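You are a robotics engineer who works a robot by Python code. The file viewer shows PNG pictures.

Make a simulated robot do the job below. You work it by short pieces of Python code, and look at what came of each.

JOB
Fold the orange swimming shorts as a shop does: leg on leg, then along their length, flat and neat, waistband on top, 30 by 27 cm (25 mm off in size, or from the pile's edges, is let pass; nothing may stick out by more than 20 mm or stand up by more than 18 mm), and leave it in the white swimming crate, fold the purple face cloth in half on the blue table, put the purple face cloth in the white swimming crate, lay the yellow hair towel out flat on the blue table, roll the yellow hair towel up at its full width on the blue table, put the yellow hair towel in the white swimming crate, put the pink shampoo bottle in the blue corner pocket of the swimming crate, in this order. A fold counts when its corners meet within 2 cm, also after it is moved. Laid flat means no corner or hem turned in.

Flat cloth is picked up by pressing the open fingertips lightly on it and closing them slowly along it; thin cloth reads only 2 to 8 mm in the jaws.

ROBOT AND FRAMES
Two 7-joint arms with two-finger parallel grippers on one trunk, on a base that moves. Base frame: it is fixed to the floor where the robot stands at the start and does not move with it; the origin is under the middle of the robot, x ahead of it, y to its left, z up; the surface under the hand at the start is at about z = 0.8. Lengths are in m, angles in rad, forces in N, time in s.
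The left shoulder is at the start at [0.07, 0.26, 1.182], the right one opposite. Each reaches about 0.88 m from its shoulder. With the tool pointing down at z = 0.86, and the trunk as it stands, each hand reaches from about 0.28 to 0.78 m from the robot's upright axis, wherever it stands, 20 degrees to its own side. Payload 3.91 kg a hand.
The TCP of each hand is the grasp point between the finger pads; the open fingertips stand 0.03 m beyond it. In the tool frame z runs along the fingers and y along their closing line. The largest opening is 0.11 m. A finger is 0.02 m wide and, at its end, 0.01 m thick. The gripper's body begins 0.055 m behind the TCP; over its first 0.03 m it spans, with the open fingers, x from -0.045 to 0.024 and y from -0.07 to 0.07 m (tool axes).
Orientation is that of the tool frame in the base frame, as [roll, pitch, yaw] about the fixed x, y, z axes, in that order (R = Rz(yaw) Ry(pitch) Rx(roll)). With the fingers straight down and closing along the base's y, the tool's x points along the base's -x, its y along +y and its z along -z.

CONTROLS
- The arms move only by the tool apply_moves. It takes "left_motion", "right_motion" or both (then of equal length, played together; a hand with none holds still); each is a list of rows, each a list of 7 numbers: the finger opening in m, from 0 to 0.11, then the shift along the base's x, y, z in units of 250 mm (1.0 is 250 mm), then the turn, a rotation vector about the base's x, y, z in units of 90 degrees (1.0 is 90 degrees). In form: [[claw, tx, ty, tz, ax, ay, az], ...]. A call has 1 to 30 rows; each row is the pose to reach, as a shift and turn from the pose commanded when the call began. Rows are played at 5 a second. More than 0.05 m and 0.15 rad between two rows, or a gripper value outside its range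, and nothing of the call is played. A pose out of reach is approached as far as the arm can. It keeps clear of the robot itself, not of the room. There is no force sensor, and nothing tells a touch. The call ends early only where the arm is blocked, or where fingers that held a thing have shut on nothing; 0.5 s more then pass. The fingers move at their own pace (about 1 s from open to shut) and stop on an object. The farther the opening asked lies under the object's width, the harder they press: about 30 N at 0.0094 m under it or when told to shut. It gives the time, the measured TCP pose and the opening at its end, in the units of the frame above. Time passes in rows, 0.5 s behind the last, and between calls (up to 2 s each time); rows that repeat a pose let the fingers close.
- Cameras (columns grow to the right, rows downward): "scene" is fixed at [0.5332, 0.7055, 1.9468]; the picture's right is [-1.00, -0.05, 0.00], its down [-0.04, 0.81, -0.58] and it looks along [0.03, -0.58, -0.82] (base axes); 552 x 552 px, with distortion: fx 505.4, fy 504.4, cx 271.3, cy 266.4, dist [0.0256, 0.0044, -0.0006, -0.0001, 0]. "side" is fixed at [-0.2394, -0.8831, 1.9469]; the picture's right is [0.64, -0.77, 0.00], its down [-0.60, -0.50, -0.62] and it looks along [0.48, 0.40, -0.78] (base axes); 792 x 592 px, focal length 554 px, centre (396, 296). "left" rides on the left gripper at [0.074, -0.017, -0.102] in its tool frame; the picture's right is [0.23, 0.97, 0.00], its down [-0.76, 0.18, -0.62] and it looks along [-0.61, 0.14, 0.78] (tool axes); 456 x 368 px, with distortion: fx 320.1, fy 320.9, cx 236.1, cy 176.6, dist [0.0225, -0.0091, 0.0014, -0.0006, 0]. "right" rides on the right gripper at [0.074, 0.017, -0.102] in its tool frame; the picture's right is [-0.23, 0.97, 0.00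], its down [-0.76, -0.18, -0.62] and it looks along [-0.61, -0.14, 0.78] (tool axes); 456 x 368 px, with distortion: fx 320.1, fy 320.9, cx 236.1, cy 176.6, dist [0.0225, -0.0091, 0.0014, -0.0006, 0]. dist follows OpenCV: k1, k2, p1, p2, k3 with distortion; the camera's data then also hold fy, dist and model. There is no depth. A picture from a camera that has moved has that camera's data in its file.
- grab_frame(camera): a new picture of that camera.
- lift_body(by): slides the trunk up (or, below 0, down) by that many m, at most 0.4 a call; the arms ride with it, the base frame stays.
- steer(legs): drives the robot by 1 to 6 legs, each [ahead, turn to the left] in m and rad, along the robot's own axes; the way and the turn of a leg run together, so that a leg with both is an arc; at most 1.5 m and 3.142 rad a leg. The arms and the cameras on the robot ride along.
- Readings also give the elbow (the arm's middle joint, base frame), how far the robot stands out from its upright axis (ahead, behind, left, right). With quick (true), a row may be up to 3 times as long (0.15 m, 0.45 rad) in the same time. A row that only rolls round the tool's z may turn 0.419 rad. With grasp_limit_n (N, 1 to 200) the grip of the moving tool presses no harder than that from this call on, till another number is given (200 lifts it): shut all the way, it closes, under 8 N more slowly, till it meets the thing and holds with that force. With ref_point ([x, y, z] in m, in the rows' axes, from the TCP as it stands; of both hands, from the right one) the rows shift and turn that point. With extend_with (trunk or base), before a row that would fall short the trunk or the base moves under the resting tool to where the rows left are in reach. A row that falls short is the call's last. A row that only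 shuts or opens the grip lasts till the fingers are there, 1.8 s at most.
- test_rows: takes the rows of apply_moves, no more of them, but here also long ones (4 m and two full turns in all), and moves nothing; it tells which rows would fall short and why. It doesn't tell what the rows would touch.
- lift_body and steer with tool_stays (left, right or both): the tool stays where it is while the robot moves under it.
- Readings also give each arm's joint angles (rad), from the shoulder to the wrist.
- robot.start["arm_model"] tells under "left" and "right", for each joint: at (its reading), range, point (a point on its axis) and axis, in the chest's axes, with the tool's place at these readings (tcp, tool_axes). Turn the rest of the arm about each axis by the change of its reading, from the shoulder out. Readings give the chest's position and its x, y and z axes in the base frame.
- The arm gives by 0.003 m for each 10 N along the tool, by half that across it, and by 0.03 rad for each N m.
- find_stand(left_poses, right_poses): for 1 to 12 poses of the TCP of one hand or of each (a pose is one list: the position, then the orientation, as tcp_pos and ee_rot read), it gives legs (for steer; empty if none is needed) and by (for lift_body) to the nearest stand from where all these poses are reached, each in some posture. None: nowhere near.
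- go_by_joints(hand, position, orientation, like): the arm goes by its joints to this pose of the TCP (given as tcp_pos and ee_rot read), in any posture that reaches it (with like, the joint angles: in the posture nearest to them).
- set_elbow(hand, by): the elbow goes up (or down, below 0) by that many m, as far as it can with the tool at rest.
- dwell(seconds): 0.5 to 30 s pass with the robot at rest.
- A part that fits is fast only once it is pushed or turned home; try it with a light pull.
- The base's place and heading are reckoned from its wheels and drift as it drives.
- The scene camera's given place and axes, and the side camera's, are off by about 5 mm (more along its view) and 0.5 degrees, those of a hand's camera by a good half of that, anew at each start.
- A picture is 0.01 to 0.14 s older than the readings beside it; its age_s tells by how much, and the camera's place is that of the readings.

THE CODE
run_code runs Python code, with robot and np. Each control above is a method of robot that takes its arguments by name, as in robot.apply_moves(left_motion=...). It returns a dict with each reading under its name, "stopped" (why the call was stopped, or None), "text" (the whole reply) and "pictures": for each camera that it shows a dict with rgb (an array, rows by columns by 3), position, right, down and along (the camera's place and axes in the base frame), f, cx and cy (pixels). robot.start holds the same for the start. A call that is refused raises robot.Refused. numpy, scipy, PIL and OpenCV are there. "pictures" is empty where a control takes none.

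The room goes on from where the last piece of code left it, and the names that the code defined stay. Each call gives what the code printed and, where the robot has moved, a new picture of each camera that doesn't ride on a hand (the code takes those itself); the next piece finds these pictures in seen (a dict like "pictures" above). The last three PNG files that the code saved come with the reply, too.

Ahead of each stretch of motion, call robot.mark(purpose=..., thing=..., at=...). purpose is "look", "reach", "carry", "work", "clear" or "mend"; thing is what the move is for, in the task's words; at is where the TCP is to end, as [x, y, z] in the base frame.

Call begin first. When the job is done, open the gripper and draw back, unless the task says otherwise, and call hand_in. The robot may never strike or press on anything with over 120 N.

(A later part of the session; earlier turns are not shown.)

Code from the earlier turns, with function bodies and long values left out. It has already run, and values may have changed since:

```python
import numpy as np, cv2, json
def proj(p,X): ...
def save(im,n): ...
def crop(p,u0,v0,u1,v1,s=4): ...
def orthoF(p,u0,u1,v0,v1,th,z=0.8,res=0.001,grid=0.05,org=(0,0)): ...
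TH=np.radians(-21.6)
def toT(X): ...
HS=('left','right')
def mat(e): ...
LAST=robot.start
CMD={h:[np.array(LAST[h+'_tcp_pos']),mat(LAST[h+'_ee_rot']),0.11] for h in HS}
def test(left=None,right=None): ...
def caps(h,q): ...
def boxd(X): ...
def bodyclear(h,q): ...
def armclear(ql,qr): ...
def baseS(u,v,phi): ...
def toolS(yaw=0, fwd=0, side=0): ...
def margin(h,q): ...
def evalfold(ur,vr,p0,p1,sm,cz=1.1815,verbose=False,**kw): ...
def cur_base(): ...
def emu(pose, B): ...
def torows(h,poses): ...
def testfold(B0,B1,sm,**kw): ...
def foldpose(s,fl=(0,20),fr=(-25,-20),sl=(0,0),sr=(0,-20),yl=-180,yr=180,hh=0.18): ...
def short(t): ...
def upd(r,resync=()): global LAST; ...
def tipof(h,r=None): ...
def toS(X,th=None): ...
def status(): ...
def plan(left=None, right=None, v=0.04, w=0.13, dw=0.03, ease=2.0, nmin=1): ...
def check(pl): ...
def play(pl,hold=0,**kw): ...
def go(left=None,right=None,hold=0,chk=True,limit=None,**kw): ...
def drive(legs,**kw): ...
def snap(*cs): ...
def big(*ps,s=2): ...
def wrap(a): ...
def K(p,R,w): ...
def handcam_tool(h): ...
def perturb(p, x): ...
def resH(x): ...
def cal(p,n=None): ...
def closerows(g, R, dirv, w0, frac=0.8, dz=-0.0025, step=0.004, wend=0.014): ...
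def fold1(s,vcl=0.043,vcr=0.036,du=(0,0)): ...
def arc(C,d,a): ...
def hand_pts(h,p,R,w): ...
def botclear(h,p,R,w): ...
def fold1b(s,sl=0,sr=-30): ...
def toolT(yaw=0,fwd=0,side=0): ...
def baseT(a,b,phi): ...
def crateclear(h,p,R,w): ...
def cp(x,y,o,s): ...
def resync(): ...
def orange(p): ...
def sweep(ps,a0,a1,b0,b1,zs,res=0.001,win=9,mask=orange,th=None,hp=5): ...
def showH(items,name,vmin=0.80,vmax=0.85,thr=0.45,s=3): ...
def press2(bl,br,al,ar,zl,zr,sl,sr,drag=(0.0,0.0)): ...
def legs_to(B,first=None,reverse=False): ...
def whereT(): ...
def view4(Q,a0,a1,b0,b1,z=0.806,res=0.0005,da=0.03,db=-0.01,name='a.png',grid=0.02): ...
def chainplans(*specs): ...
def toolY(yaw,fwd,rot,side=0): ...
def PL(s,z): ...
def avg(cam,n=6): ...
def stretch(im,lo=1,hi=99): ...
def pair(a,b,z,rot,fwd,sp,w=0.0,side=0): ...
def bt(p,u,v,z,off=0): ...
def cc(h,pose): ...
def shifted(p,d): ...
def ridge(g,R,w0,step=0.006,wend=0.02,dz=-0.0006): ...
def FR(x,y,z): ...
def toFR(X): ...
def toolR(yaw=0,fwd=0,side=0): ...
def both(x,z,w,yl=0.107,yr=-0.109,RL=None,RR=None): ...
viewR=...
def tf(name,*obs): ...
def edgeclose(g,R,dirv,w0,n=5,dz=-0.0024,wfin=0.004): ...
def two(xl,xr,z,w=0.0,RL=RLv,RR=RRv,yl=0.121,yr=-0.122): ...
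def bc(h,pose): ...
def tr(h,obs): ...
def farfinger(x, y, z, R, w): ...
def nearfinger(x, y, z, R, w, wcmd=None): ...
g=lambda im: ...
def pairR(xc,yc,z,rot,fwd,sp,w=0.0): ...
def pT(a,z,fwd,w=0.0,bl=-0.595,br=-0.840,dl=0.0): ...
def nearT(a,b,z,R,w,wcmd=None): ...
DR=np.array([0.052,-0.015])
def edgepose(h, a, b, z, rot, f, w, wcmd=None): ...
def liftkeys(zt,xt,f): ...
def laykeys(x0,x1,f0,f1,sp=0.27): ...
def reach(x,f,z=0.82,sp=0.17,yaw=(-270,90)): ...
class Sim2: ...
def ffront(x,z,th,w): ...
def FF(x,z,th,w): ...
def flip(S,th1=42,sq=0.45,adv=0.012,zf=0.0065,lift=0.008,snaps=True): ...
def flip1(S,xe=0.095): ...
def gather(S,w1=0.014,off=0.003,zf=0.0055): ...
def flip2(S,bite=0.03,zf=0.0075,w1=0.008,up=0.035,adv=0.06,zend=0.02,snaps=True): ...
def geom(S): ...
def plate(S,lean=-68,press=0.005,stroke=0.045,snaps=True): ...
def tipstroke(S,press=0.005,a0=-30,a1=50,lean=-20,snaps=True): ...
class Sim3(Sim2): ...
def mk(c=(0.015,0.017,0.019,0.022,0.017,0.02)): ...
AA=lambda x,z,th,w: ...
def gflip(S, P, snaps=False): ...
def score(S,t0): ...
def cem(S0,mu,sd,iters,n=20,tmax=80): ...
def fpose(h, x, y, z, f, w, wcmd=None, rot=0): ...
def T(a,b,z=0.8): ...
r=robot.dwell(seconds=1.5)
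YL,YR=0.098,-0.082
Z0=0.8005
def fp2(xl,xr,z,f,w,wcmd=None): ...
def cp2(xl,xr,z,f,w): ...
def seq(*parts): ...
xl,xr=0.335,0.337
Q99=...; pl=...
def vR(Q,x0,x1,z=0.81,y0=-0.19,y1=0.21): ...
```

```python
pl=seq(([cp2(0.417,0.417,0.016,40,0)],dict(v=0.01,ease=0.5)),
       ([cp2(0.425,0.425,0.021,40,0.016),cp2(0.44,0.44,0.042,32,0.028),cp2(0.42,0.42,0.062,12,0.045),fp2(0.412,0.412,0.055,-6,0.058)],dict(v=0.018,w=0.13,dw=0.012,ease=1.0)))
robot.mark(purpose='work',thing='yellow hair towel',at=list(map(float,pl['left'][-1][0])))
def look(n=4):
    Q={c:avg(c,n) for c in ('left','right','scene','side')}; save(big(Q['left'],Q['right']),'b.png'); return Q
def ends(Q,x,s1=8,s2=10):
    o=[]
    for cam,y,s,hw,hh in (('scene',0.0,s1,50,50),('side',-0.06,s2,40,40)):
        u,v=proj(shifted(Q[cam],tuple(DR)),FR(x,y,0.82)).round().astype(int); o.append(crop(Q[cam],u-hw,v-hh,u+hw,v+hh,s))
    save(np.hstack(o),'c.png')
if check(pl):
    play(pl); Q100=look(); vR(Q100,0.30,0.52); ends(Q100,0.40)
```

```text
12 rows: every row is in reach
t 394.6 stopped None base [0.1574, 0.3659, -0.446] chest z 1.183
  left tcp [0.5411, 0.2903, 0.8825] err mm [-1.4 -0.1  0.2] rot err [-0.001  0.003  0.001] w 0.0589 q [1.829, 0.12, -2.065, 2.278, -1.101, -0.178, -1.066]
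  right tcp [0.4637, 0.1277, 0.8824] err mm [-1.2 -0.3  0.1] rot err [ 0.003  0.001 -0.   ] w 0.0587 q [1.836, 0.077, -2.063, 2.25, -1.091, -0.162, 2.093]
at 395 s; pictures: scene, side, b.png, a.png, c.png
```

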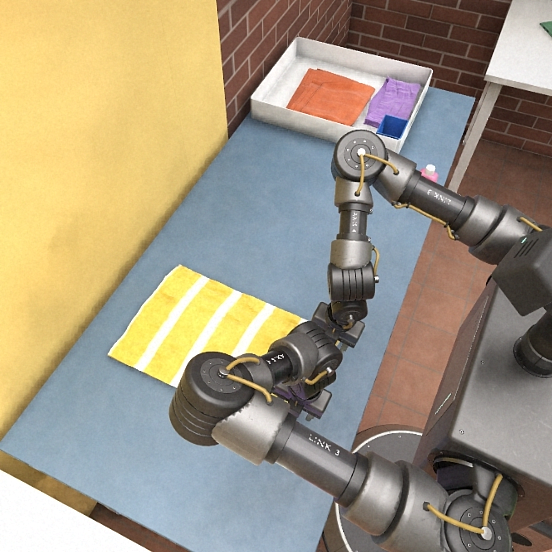

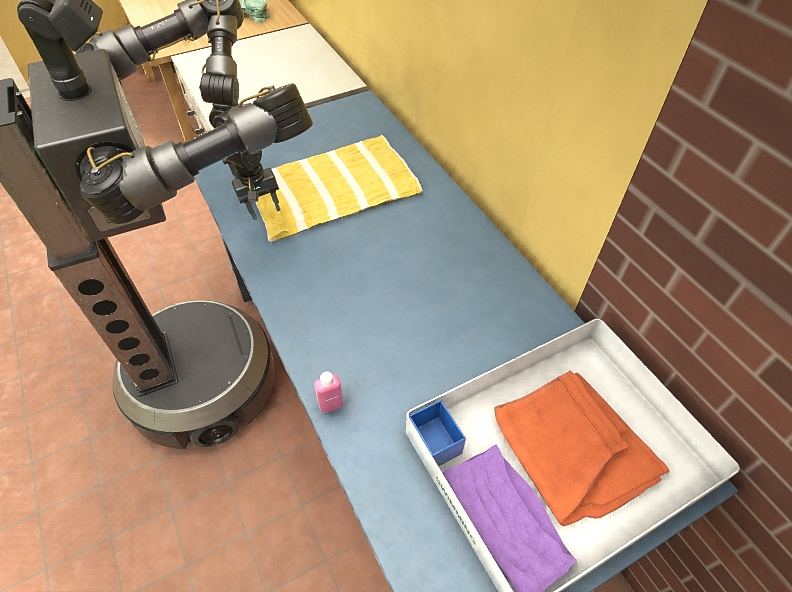

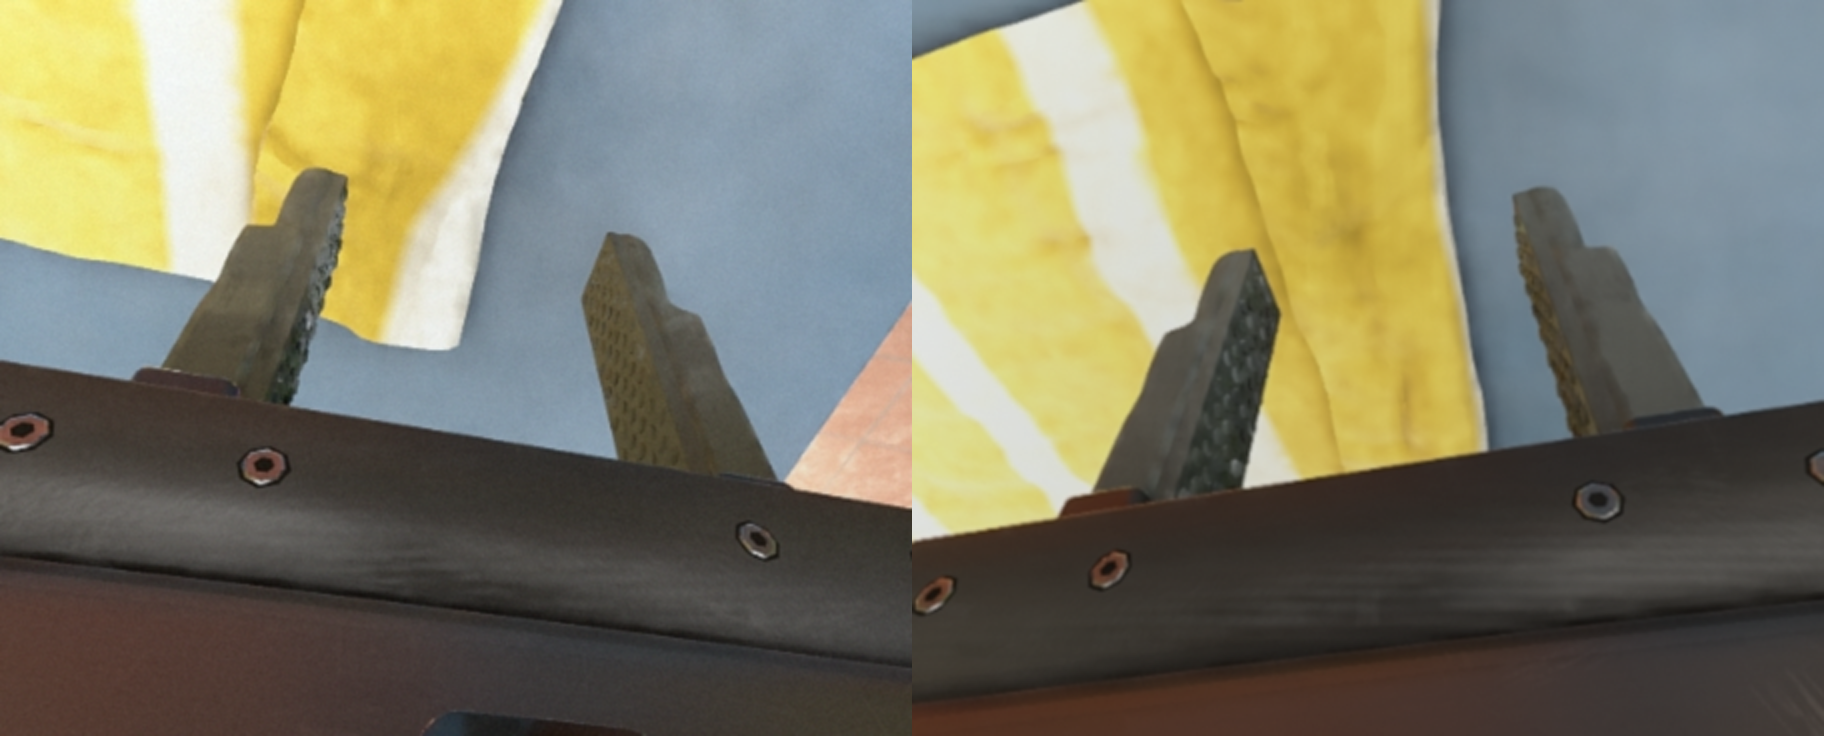

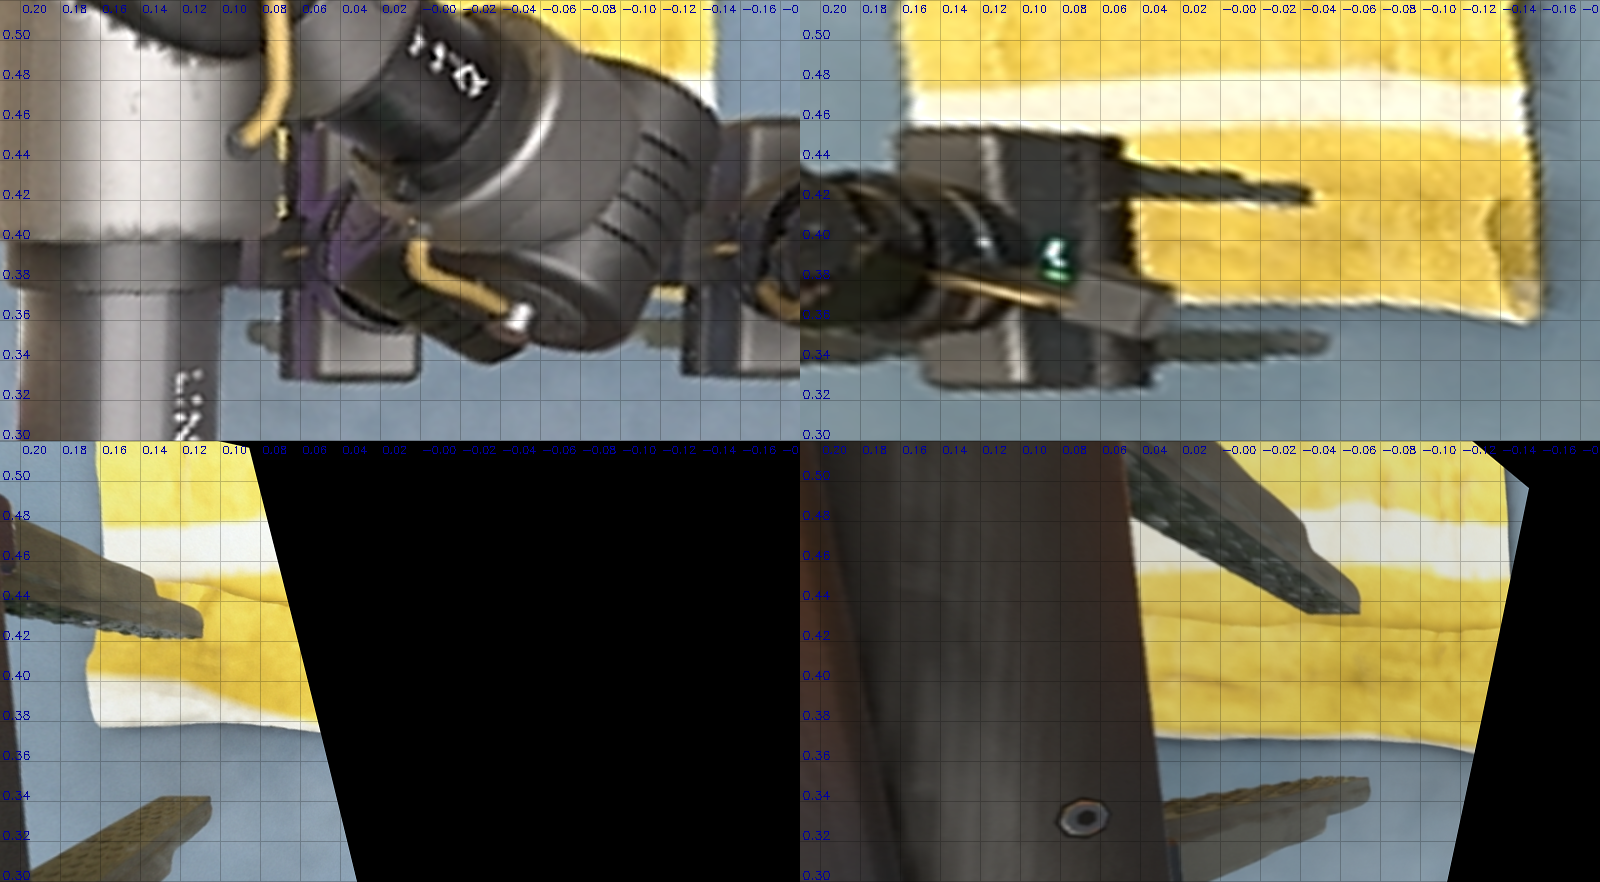

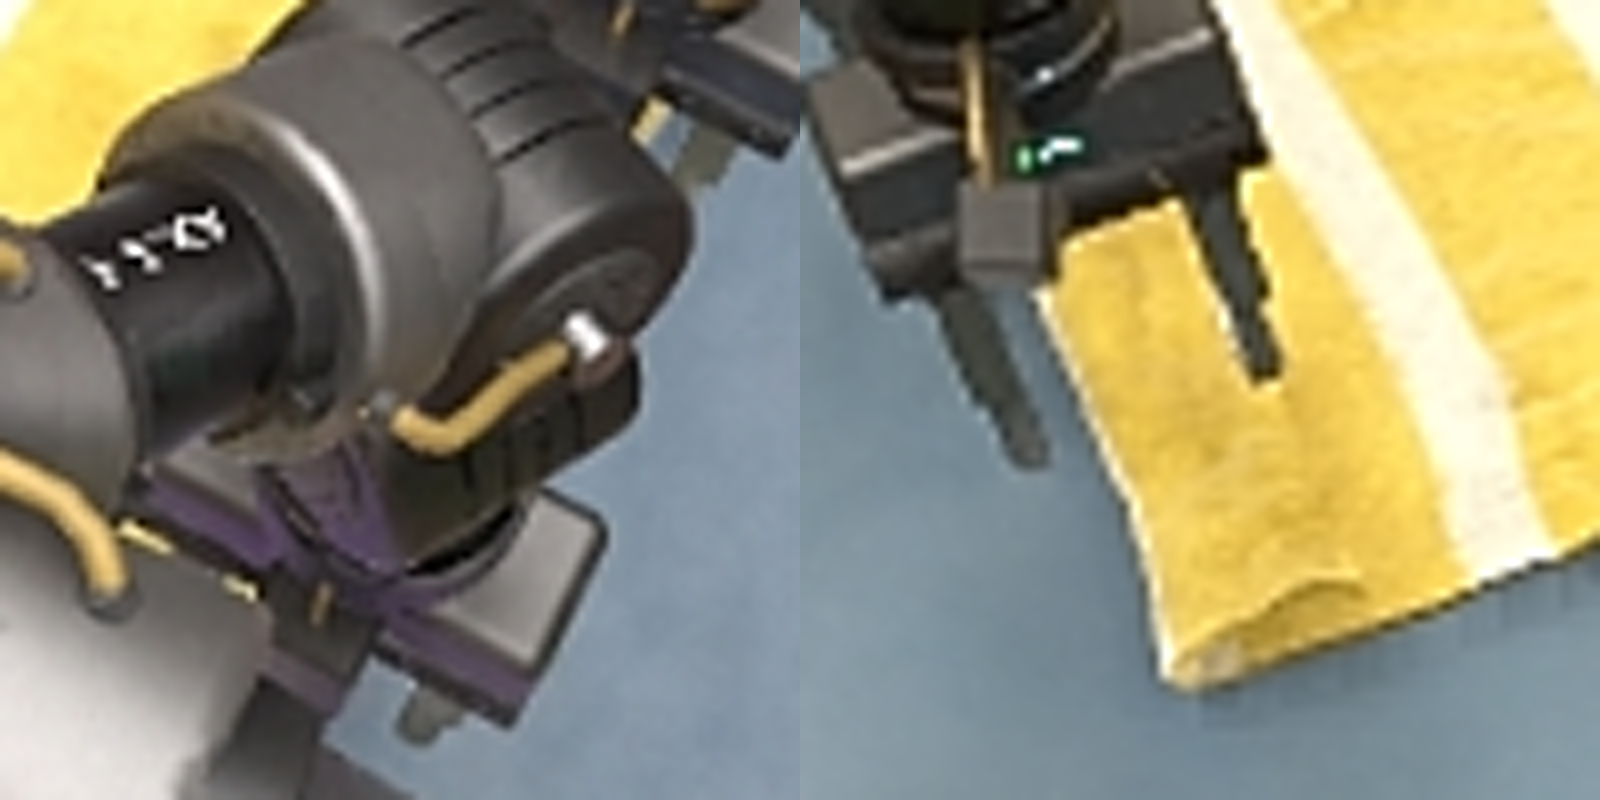

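```python
bl,br=0.379,0.371; xl,xr=bl+0.029,br+0.028
pl=seq(([fp2(xl,xr,0.025,-6,0.048),fp2(xl,xr,0.0042,-6,0.043)],dict(v=0.018,ease=1.5)),
       ([fp2(xl,xr,z,f,w,c) for w,c,z,f in [(0.035,None,0.0036,-7),(0.028,None,0.0034,-8.5),(0.021,None,0.0034,-10),(0.015,None,0.0034,-11),(0.010,0.0,0.004,-11),(0.006,0.0,0.005,-10)]],None))
robot.mark(purpose='work',thing='yellow hair towel',at=list(map(float,pl['left'][-1][0])))
if check(pl):
    play(pl); Q101={c:avg(c,2) for c in ('left','right')}; save(big(Q101['left'],Q101['right']),'a.png')
    if min(LAST['left_width'],LAST['right_width'])>0.004:
        pl=seq(([cp2(bl+0.042,br+0.039,0.033,4,0),cp2(bl+0.066,br+0.06,0.040,18,0),cp2(bl+0.085,br+0.078,0.032,30,0),cp2(bl+0.095,br+0.087,0.019,37,0)],dict(v=0.018,w=0.11,ease=1.5)))
        if check(pl):
            play(pl); Q102=look(3); ends(Q102,0.44)
```

```text
11 rows: every row is in reach
t 397.3 stopped None base [0.1574, 0.3659, -0.446] chest z 1.1828
  left tcp [0.5583, 0.2808, 0.8381] err mm [-2.1 -1.   3.6] rot err [-0.003  0.001 -0.001] w 0.0051 q [1.73, 0.094, -2.143, 2.183, -1.089, -0.33, -1.131]
  right tcp [0.4729, 0.124, 0.8357] err mm [-1.7  0.7  1.2] rot err [ 0.005 -0.005  0.001] w 0.0065 q [1.719, 0.049, -2.135, 2.187, -1.103, -0.342, 2.065]
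10 rows: every row is in reach
t 399.8 stopped None base [0.1574, 0.3659, -0.446] chest z 1.1835
  left tcp [0.6421, 0.2419, 0.8441] err mm [-1.5 -0.2  0.6] rot err [-0.001 -0.003  0.001] w 0.005 q [1.653, -0.084, -2.384, 1.086, -1.157, 1.026, -2.065]
  right tcp [0.5502, 0.0863, 0.844] err mm [-1.3 -0.3  0.5] rot err [-0.002  0.001  0.001] w 0.0061 q [1.653, -0.068, -2.32, 1.161, -1.148, 0.969, 1.155]
at 400 s; pictures: scene, side, a.png, b.png, c.png
```

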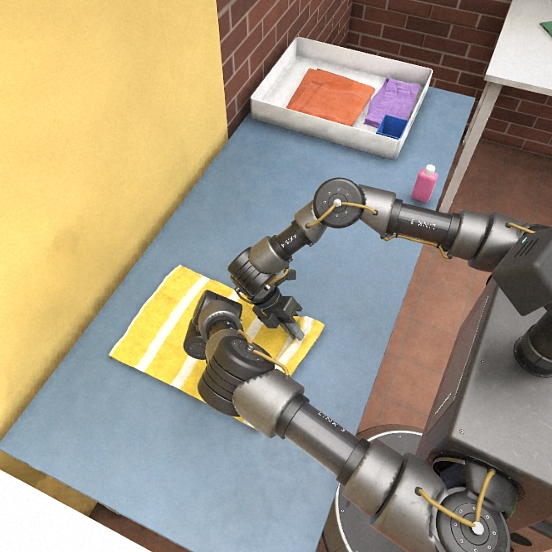

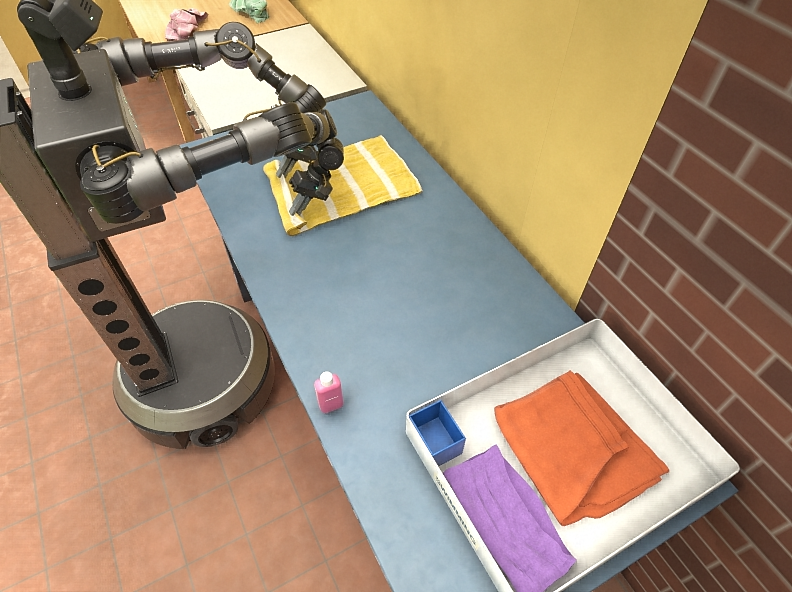

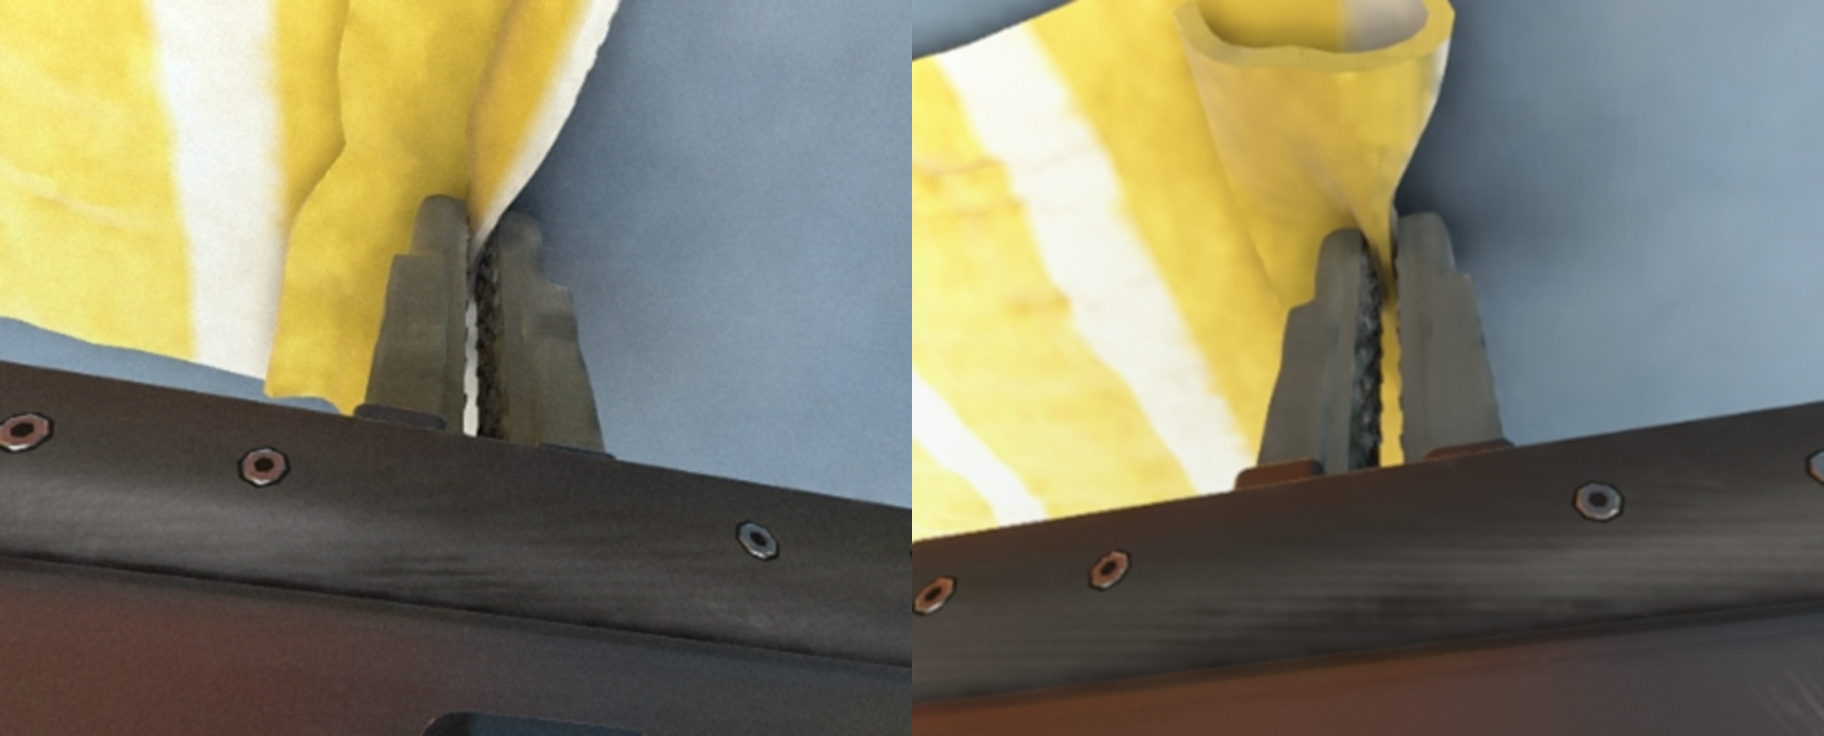

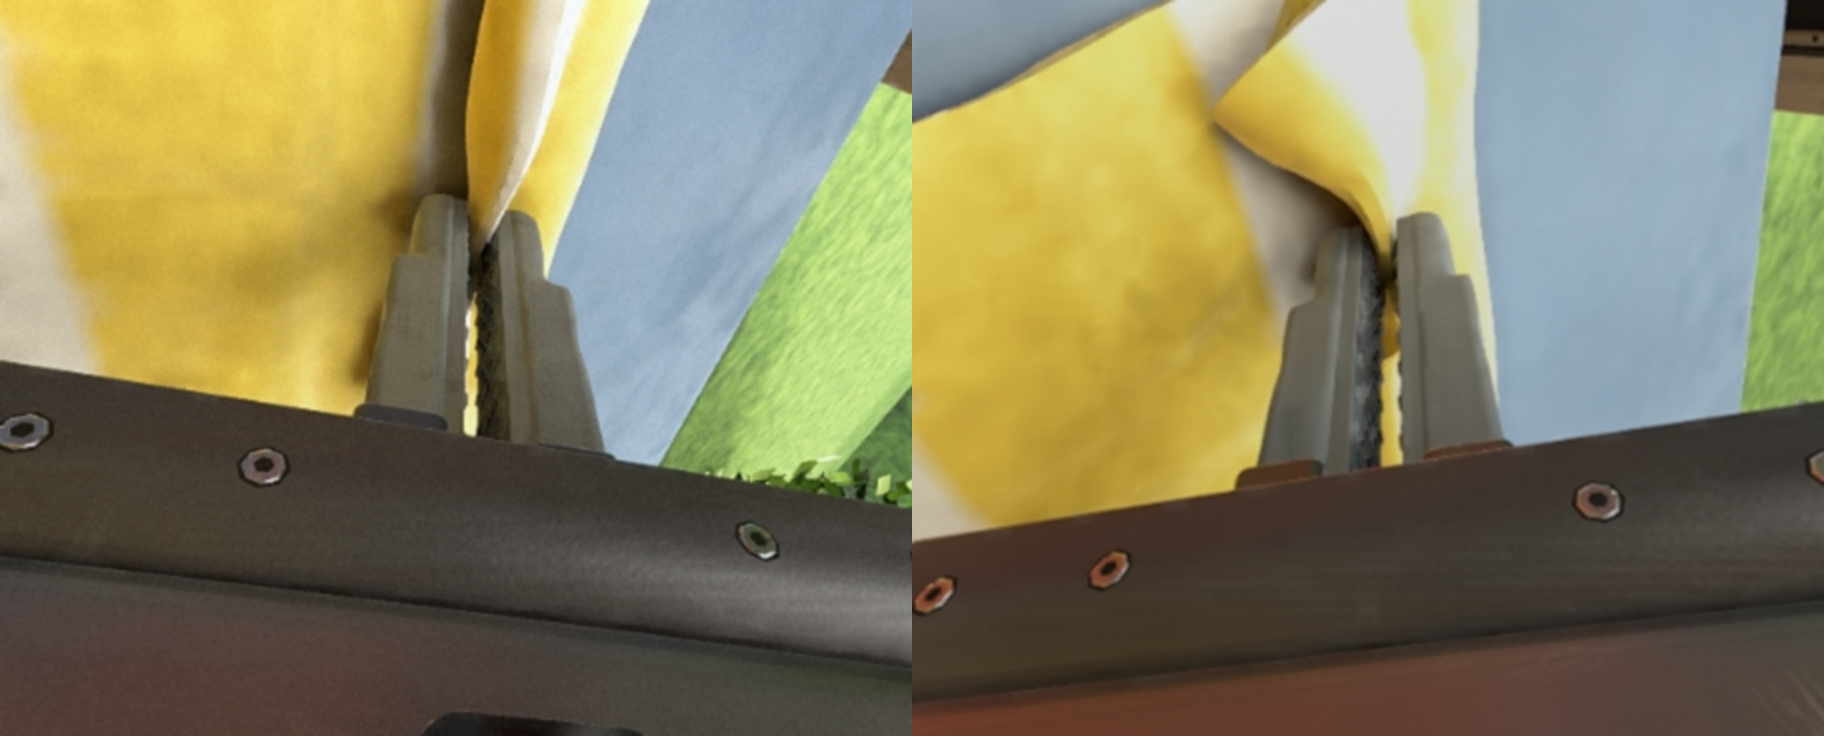

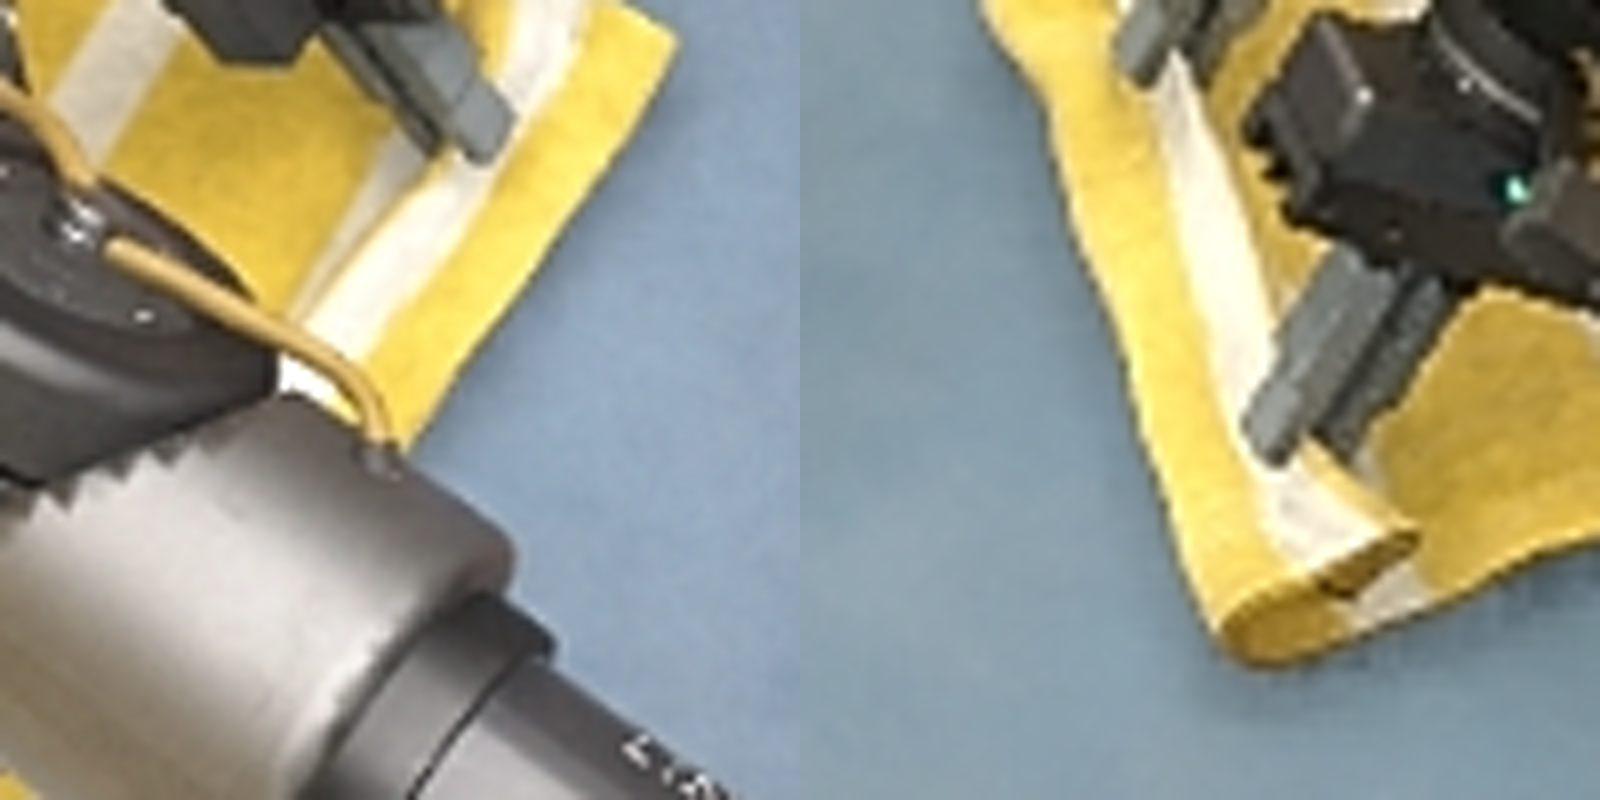

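```python
el,er=bl+0.095,br+0.087
pl=seq(([cp2(el+0.009,er+0.009,0.024,37,0.024),cp2(el+0.022,er+0.024,0.048,28,0.032),cp2(el-0.005,er+0.0,0.07,8,0.045),fp2(0.468,0.46,0.062,-12,0.062)],dict(v=0.018,w=0.13,dw=0.012,ease=1.0)))
robot.mark(purpose='work',thing='yellow hair towel',at=list(map(float,pl['left'][-1][0])))
if check(pl):
    play(pl); Q103=look(); vR(Q103,0.36,0.58,z=0.815); ends(Q103,0.45)
```

```text
11 rows: every row is in reach
t 402.6 stopped None base [0.1574, 0.3659, -0.446] chest z 1.1831
  left tcp [0.588, 0.2675, 0.8854] err mm [-0.9 -0.7  0. ] rot err [0.004 0.    0.001] w 0.0622 q [1.829, 0.14, -2.072, 2.166, -1.129, -0.225, -1.18]
  right tcp [0.5036, 0.1087, 0.8856] err mm [-0.4 -0.6  0.2] rot err [-0.     0.004 -0.001] w 0.0624 q [1.848, 0.087, -2.086, 2.168, -1.105, -0.215, 2.012]
at 403 s; pictures: scene, side, b.png, a.png, c.png
```

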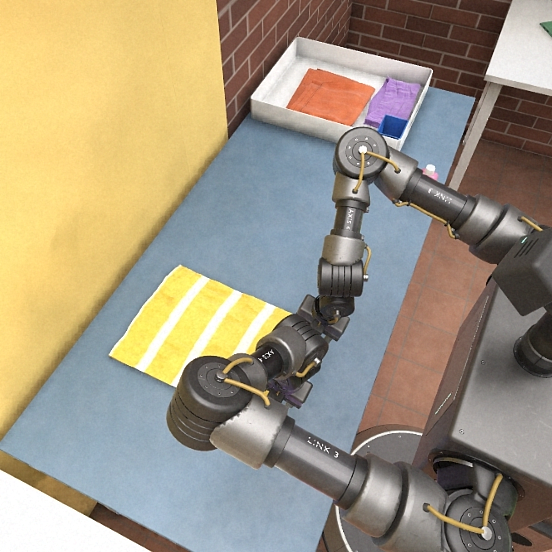

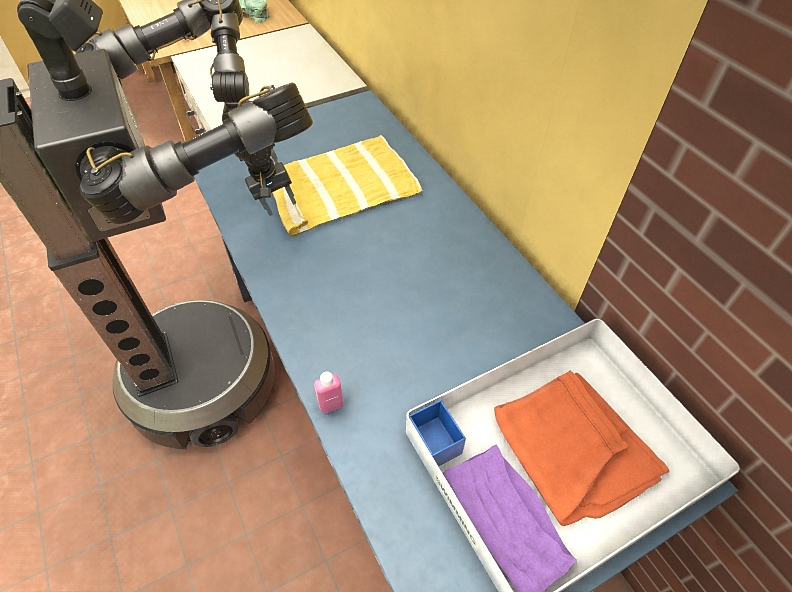

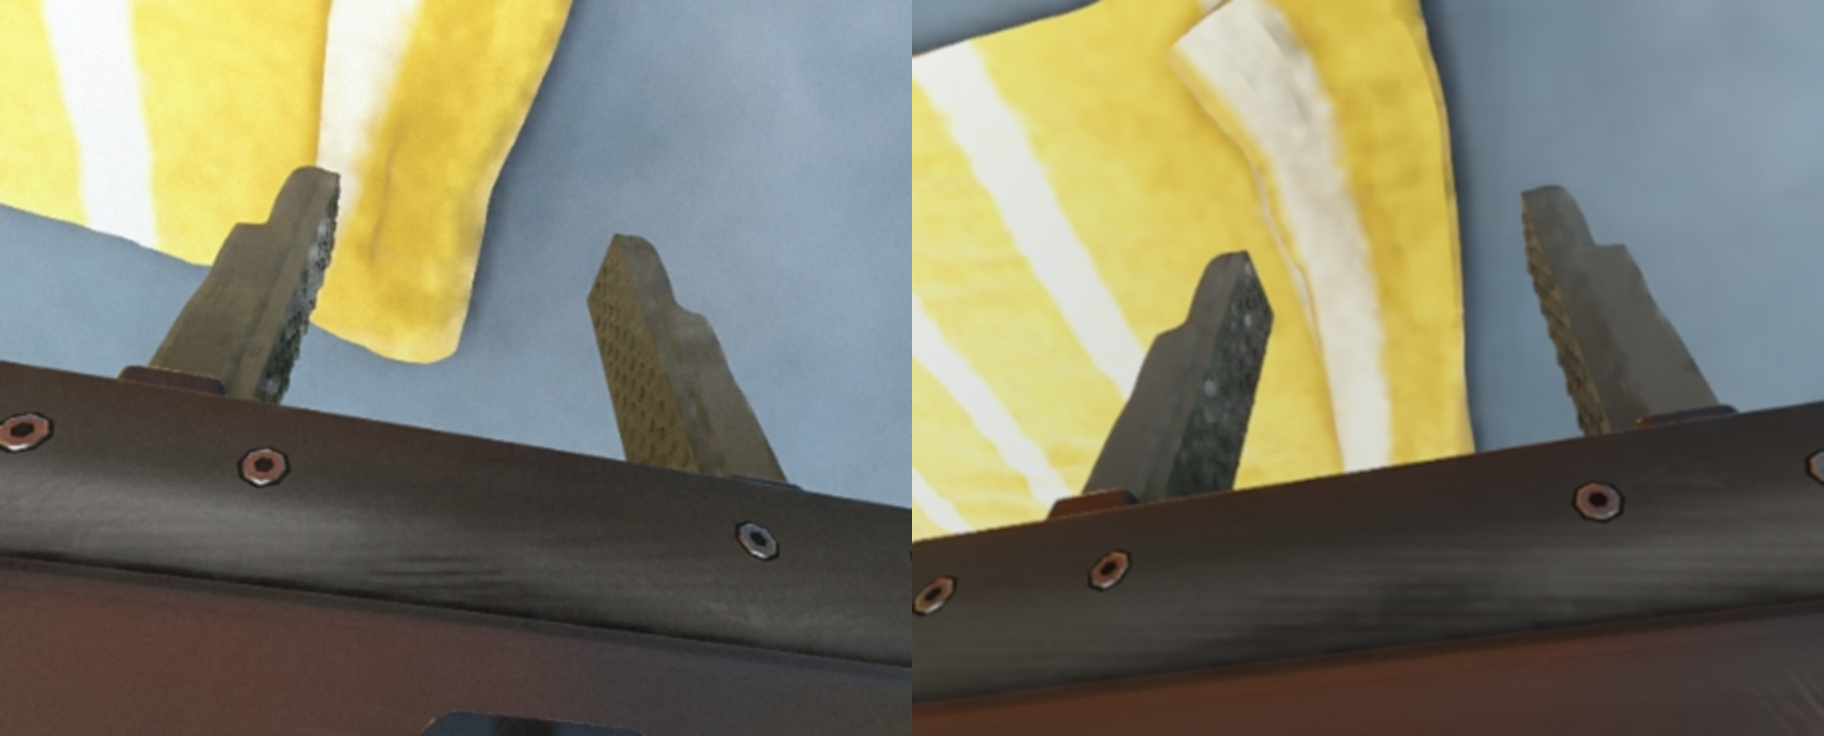

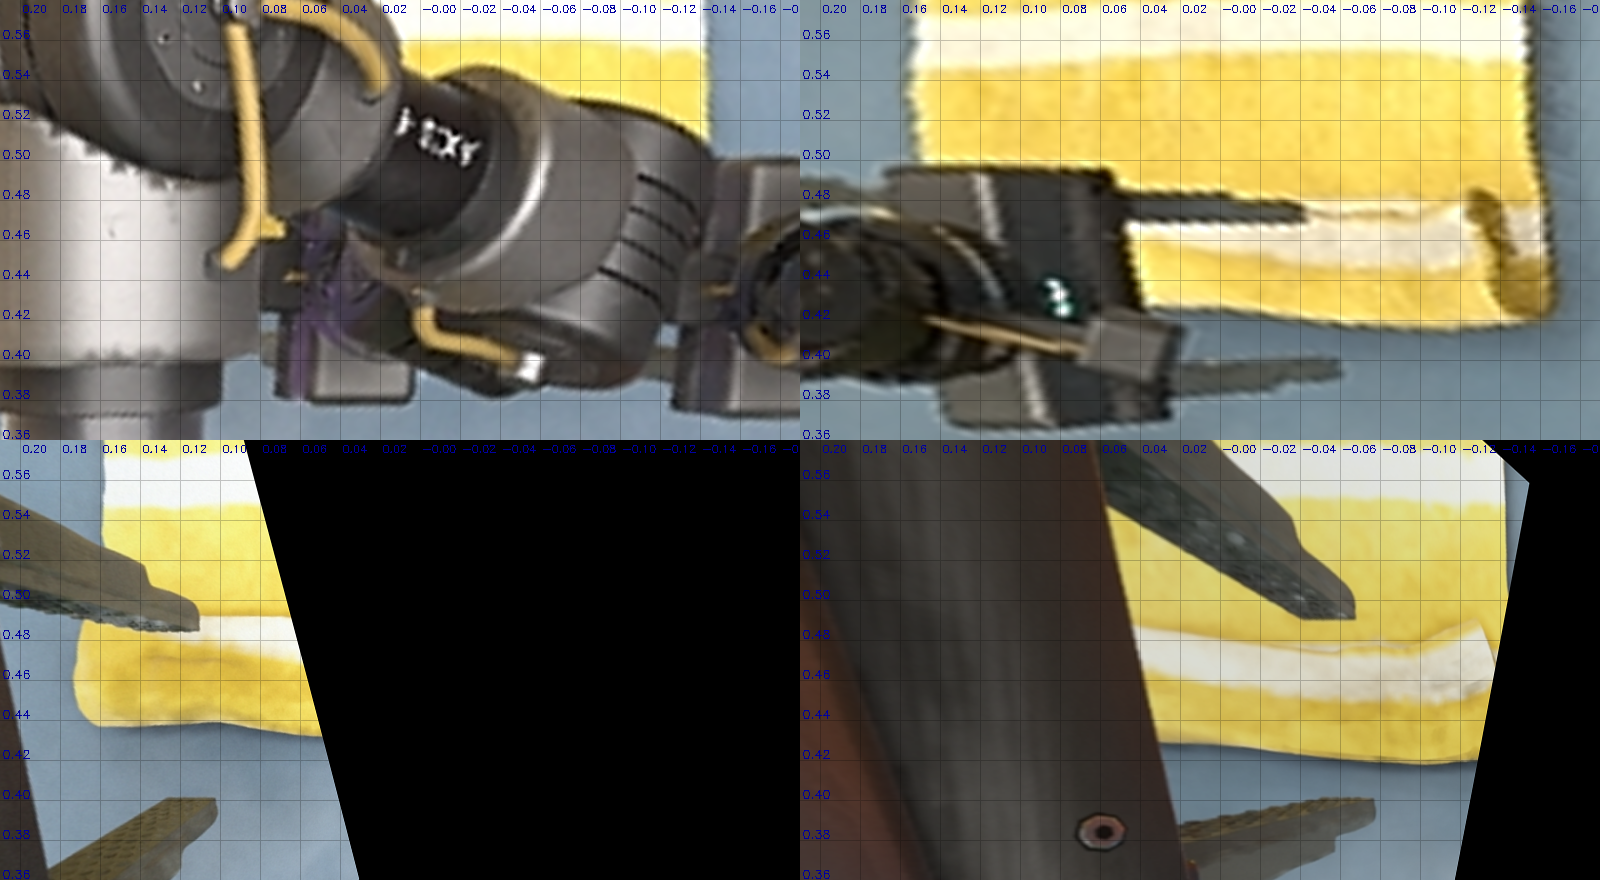

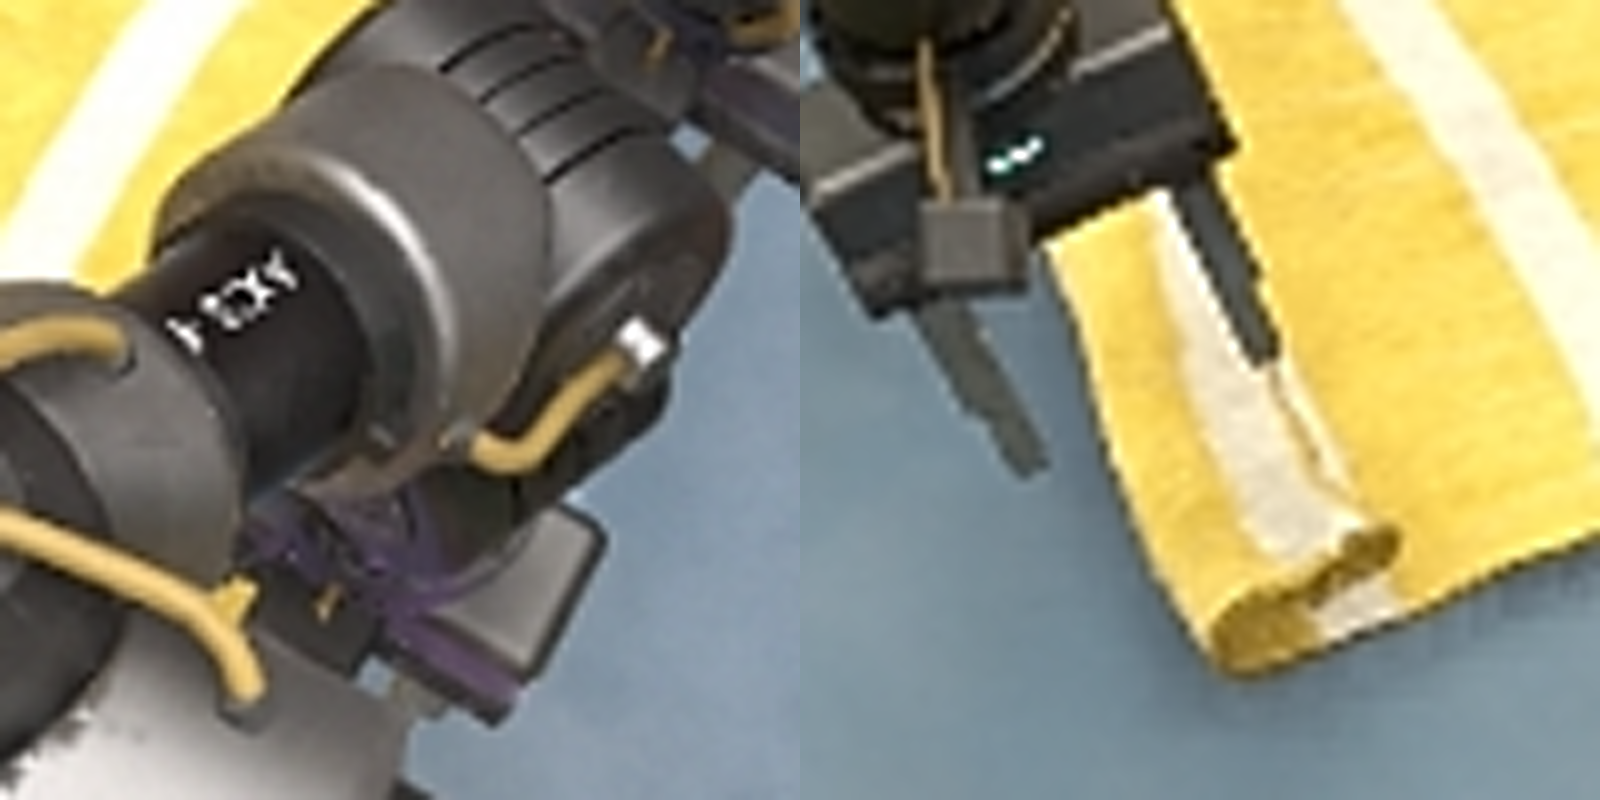

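```python
def pinch(bl,br,bite=0.03,zf=0.0055,zr=0.0,wend=0.008,zapp=0.035):
    xl,xr=bl+bite,br+bite; w0=bite+0.016; ln=lambda w:-min(14 if zf<0.008 else 22,np.degrees(np.arcsin(min(0.5,(zf+0.001-zr)/(w+0.005)))))
    ws=np.arange(w0-0.008,wend+0.005,-0.007)
    rows=[fp2(xl,xr,zf,ln(w),w) for w in ws]+[fp2(xl,xr,zf+0.0008,ln(wend+0.006),wend+0.003,0.0),fp2(xl,xr,zf+0.002,ln(wend+0.008),wend,0.0)]
    return seq(([fp2(xl,xr,zapp,ln(w0),w0+0.006),fp2(xl,xr,zf+0.0006,ln(w0),w0)],dict(v=0.018,ease=1.5)),(rows,None))
def carry(bl,br,drag,al,ar,zap,zend,fend=35,zlow=0.014,bite=0.03):
    b1,b2=bl-drag,br-drag; p=bite-0.004; ks=[]
    parts=[([cp2(b1+p,b2+p,zlow,-6,0)],dict(v=0.02,ease=1.2))] if drag>0.005 else []
    ks=[cp2(b1+p+(al-p)*k,b2+p+(ar-p)*k,z,f,0) for k,z,f in [(0.2,zap*0.82,4),(0.55,zap,fend*0.5),(0.85,(zap+zend)/2+0.003,fend*0.82),(1,zend,fend)]]
    return parts+[(ks,dict(v=0.02,w=0.12,ease=1.2))],(b1+al,b2+ar)
def release(el,er,zend,fend,wo,nl,nr,zup,wn=0.062):
    return [([cp2(el+0.009,er+0.009,zend+0.005,fend,wo),cp2(el+0.022,er+0.022,max(zend+0.028,zup-0.02),fend*0.75,wo+0.008),cp2((el+nl)/2+0.0,(er+nr)/2+0.0,zup+0.006,8,(wo+wn)/2+0.004),fp2(nl,nr,zup,-12,wn)],dict(v=0.018,w=0.13,dw=0.012,ease=1.0))]
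bl,br=0.437,0.418
pl=pinch(bl,br,0.031,0.0055,wend=0.008)
robot.mark(purpose='work',thing='yellow hair towel',at=list(map(float,pl['left'][-1][0])))
if check(pl):
    play(pl); Q104={c:avg(c,2) for c in ('left','right')}; save(big(Q104['left'],Q104['right']),'a.png')
    if min(LAST['left_width'],LAST['right_width'])>0.004:
        parts,(el,er)=carry(bl,br,0.045,0.094,0.104,0.046,0.023,35)
        pl=seq(*parts)
        if check(pl):
            play(pl); Q105=look(3); ends(Q105,0.46)
```

```text
11 rows: every row is in reach
t 405.4 stopped None base [0.1574, 0.3659, -0.446] chest z 1.1828
  left tcp [0.6092, 0.2572, 0.8378] err mm [-2.6 -0.   1.7] rot err [-0.002  0.001 -0.004] w 0.0106 q [1.724, 0.136, -2.138, 2.039, -1.075, -0.333, -1.304]
  right tcp [0.5153, 0.1039, 0.838] err mm [-1.8  0.9  1.9] rot err [ 0.006 -0.004 -0.001] w 0.007 q [1.73, 0.079, -2.142, 2.079, -1.086, -0.349, 1.941]
12 rows: every row is in reach
t 408.4 stopped None base [0.1574, 0.3659, -0.446] chest z 1.1834
  left tcp [0.6518, 0.2365, 0.8482] err mm [-1.9 -0.7  0.1] rot err [-0.002 -0.005 -0.004] w 0.0102 q [1.662, -0.091, -2.382, 1.061, -1.168, 1.012, -2.082]
  right tcp [0.567, 0.0779, 0.8482] err mm [-0.9 -0.8  0.1] rot err [-0.001 -0.001 -0.002] w 0.005 q [1.662, -0.091, -2.351, 1.096, -1.152, 0.99, 1.119]
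at 409 s; pictures: scene, side, a.png, b.png, c.png
```

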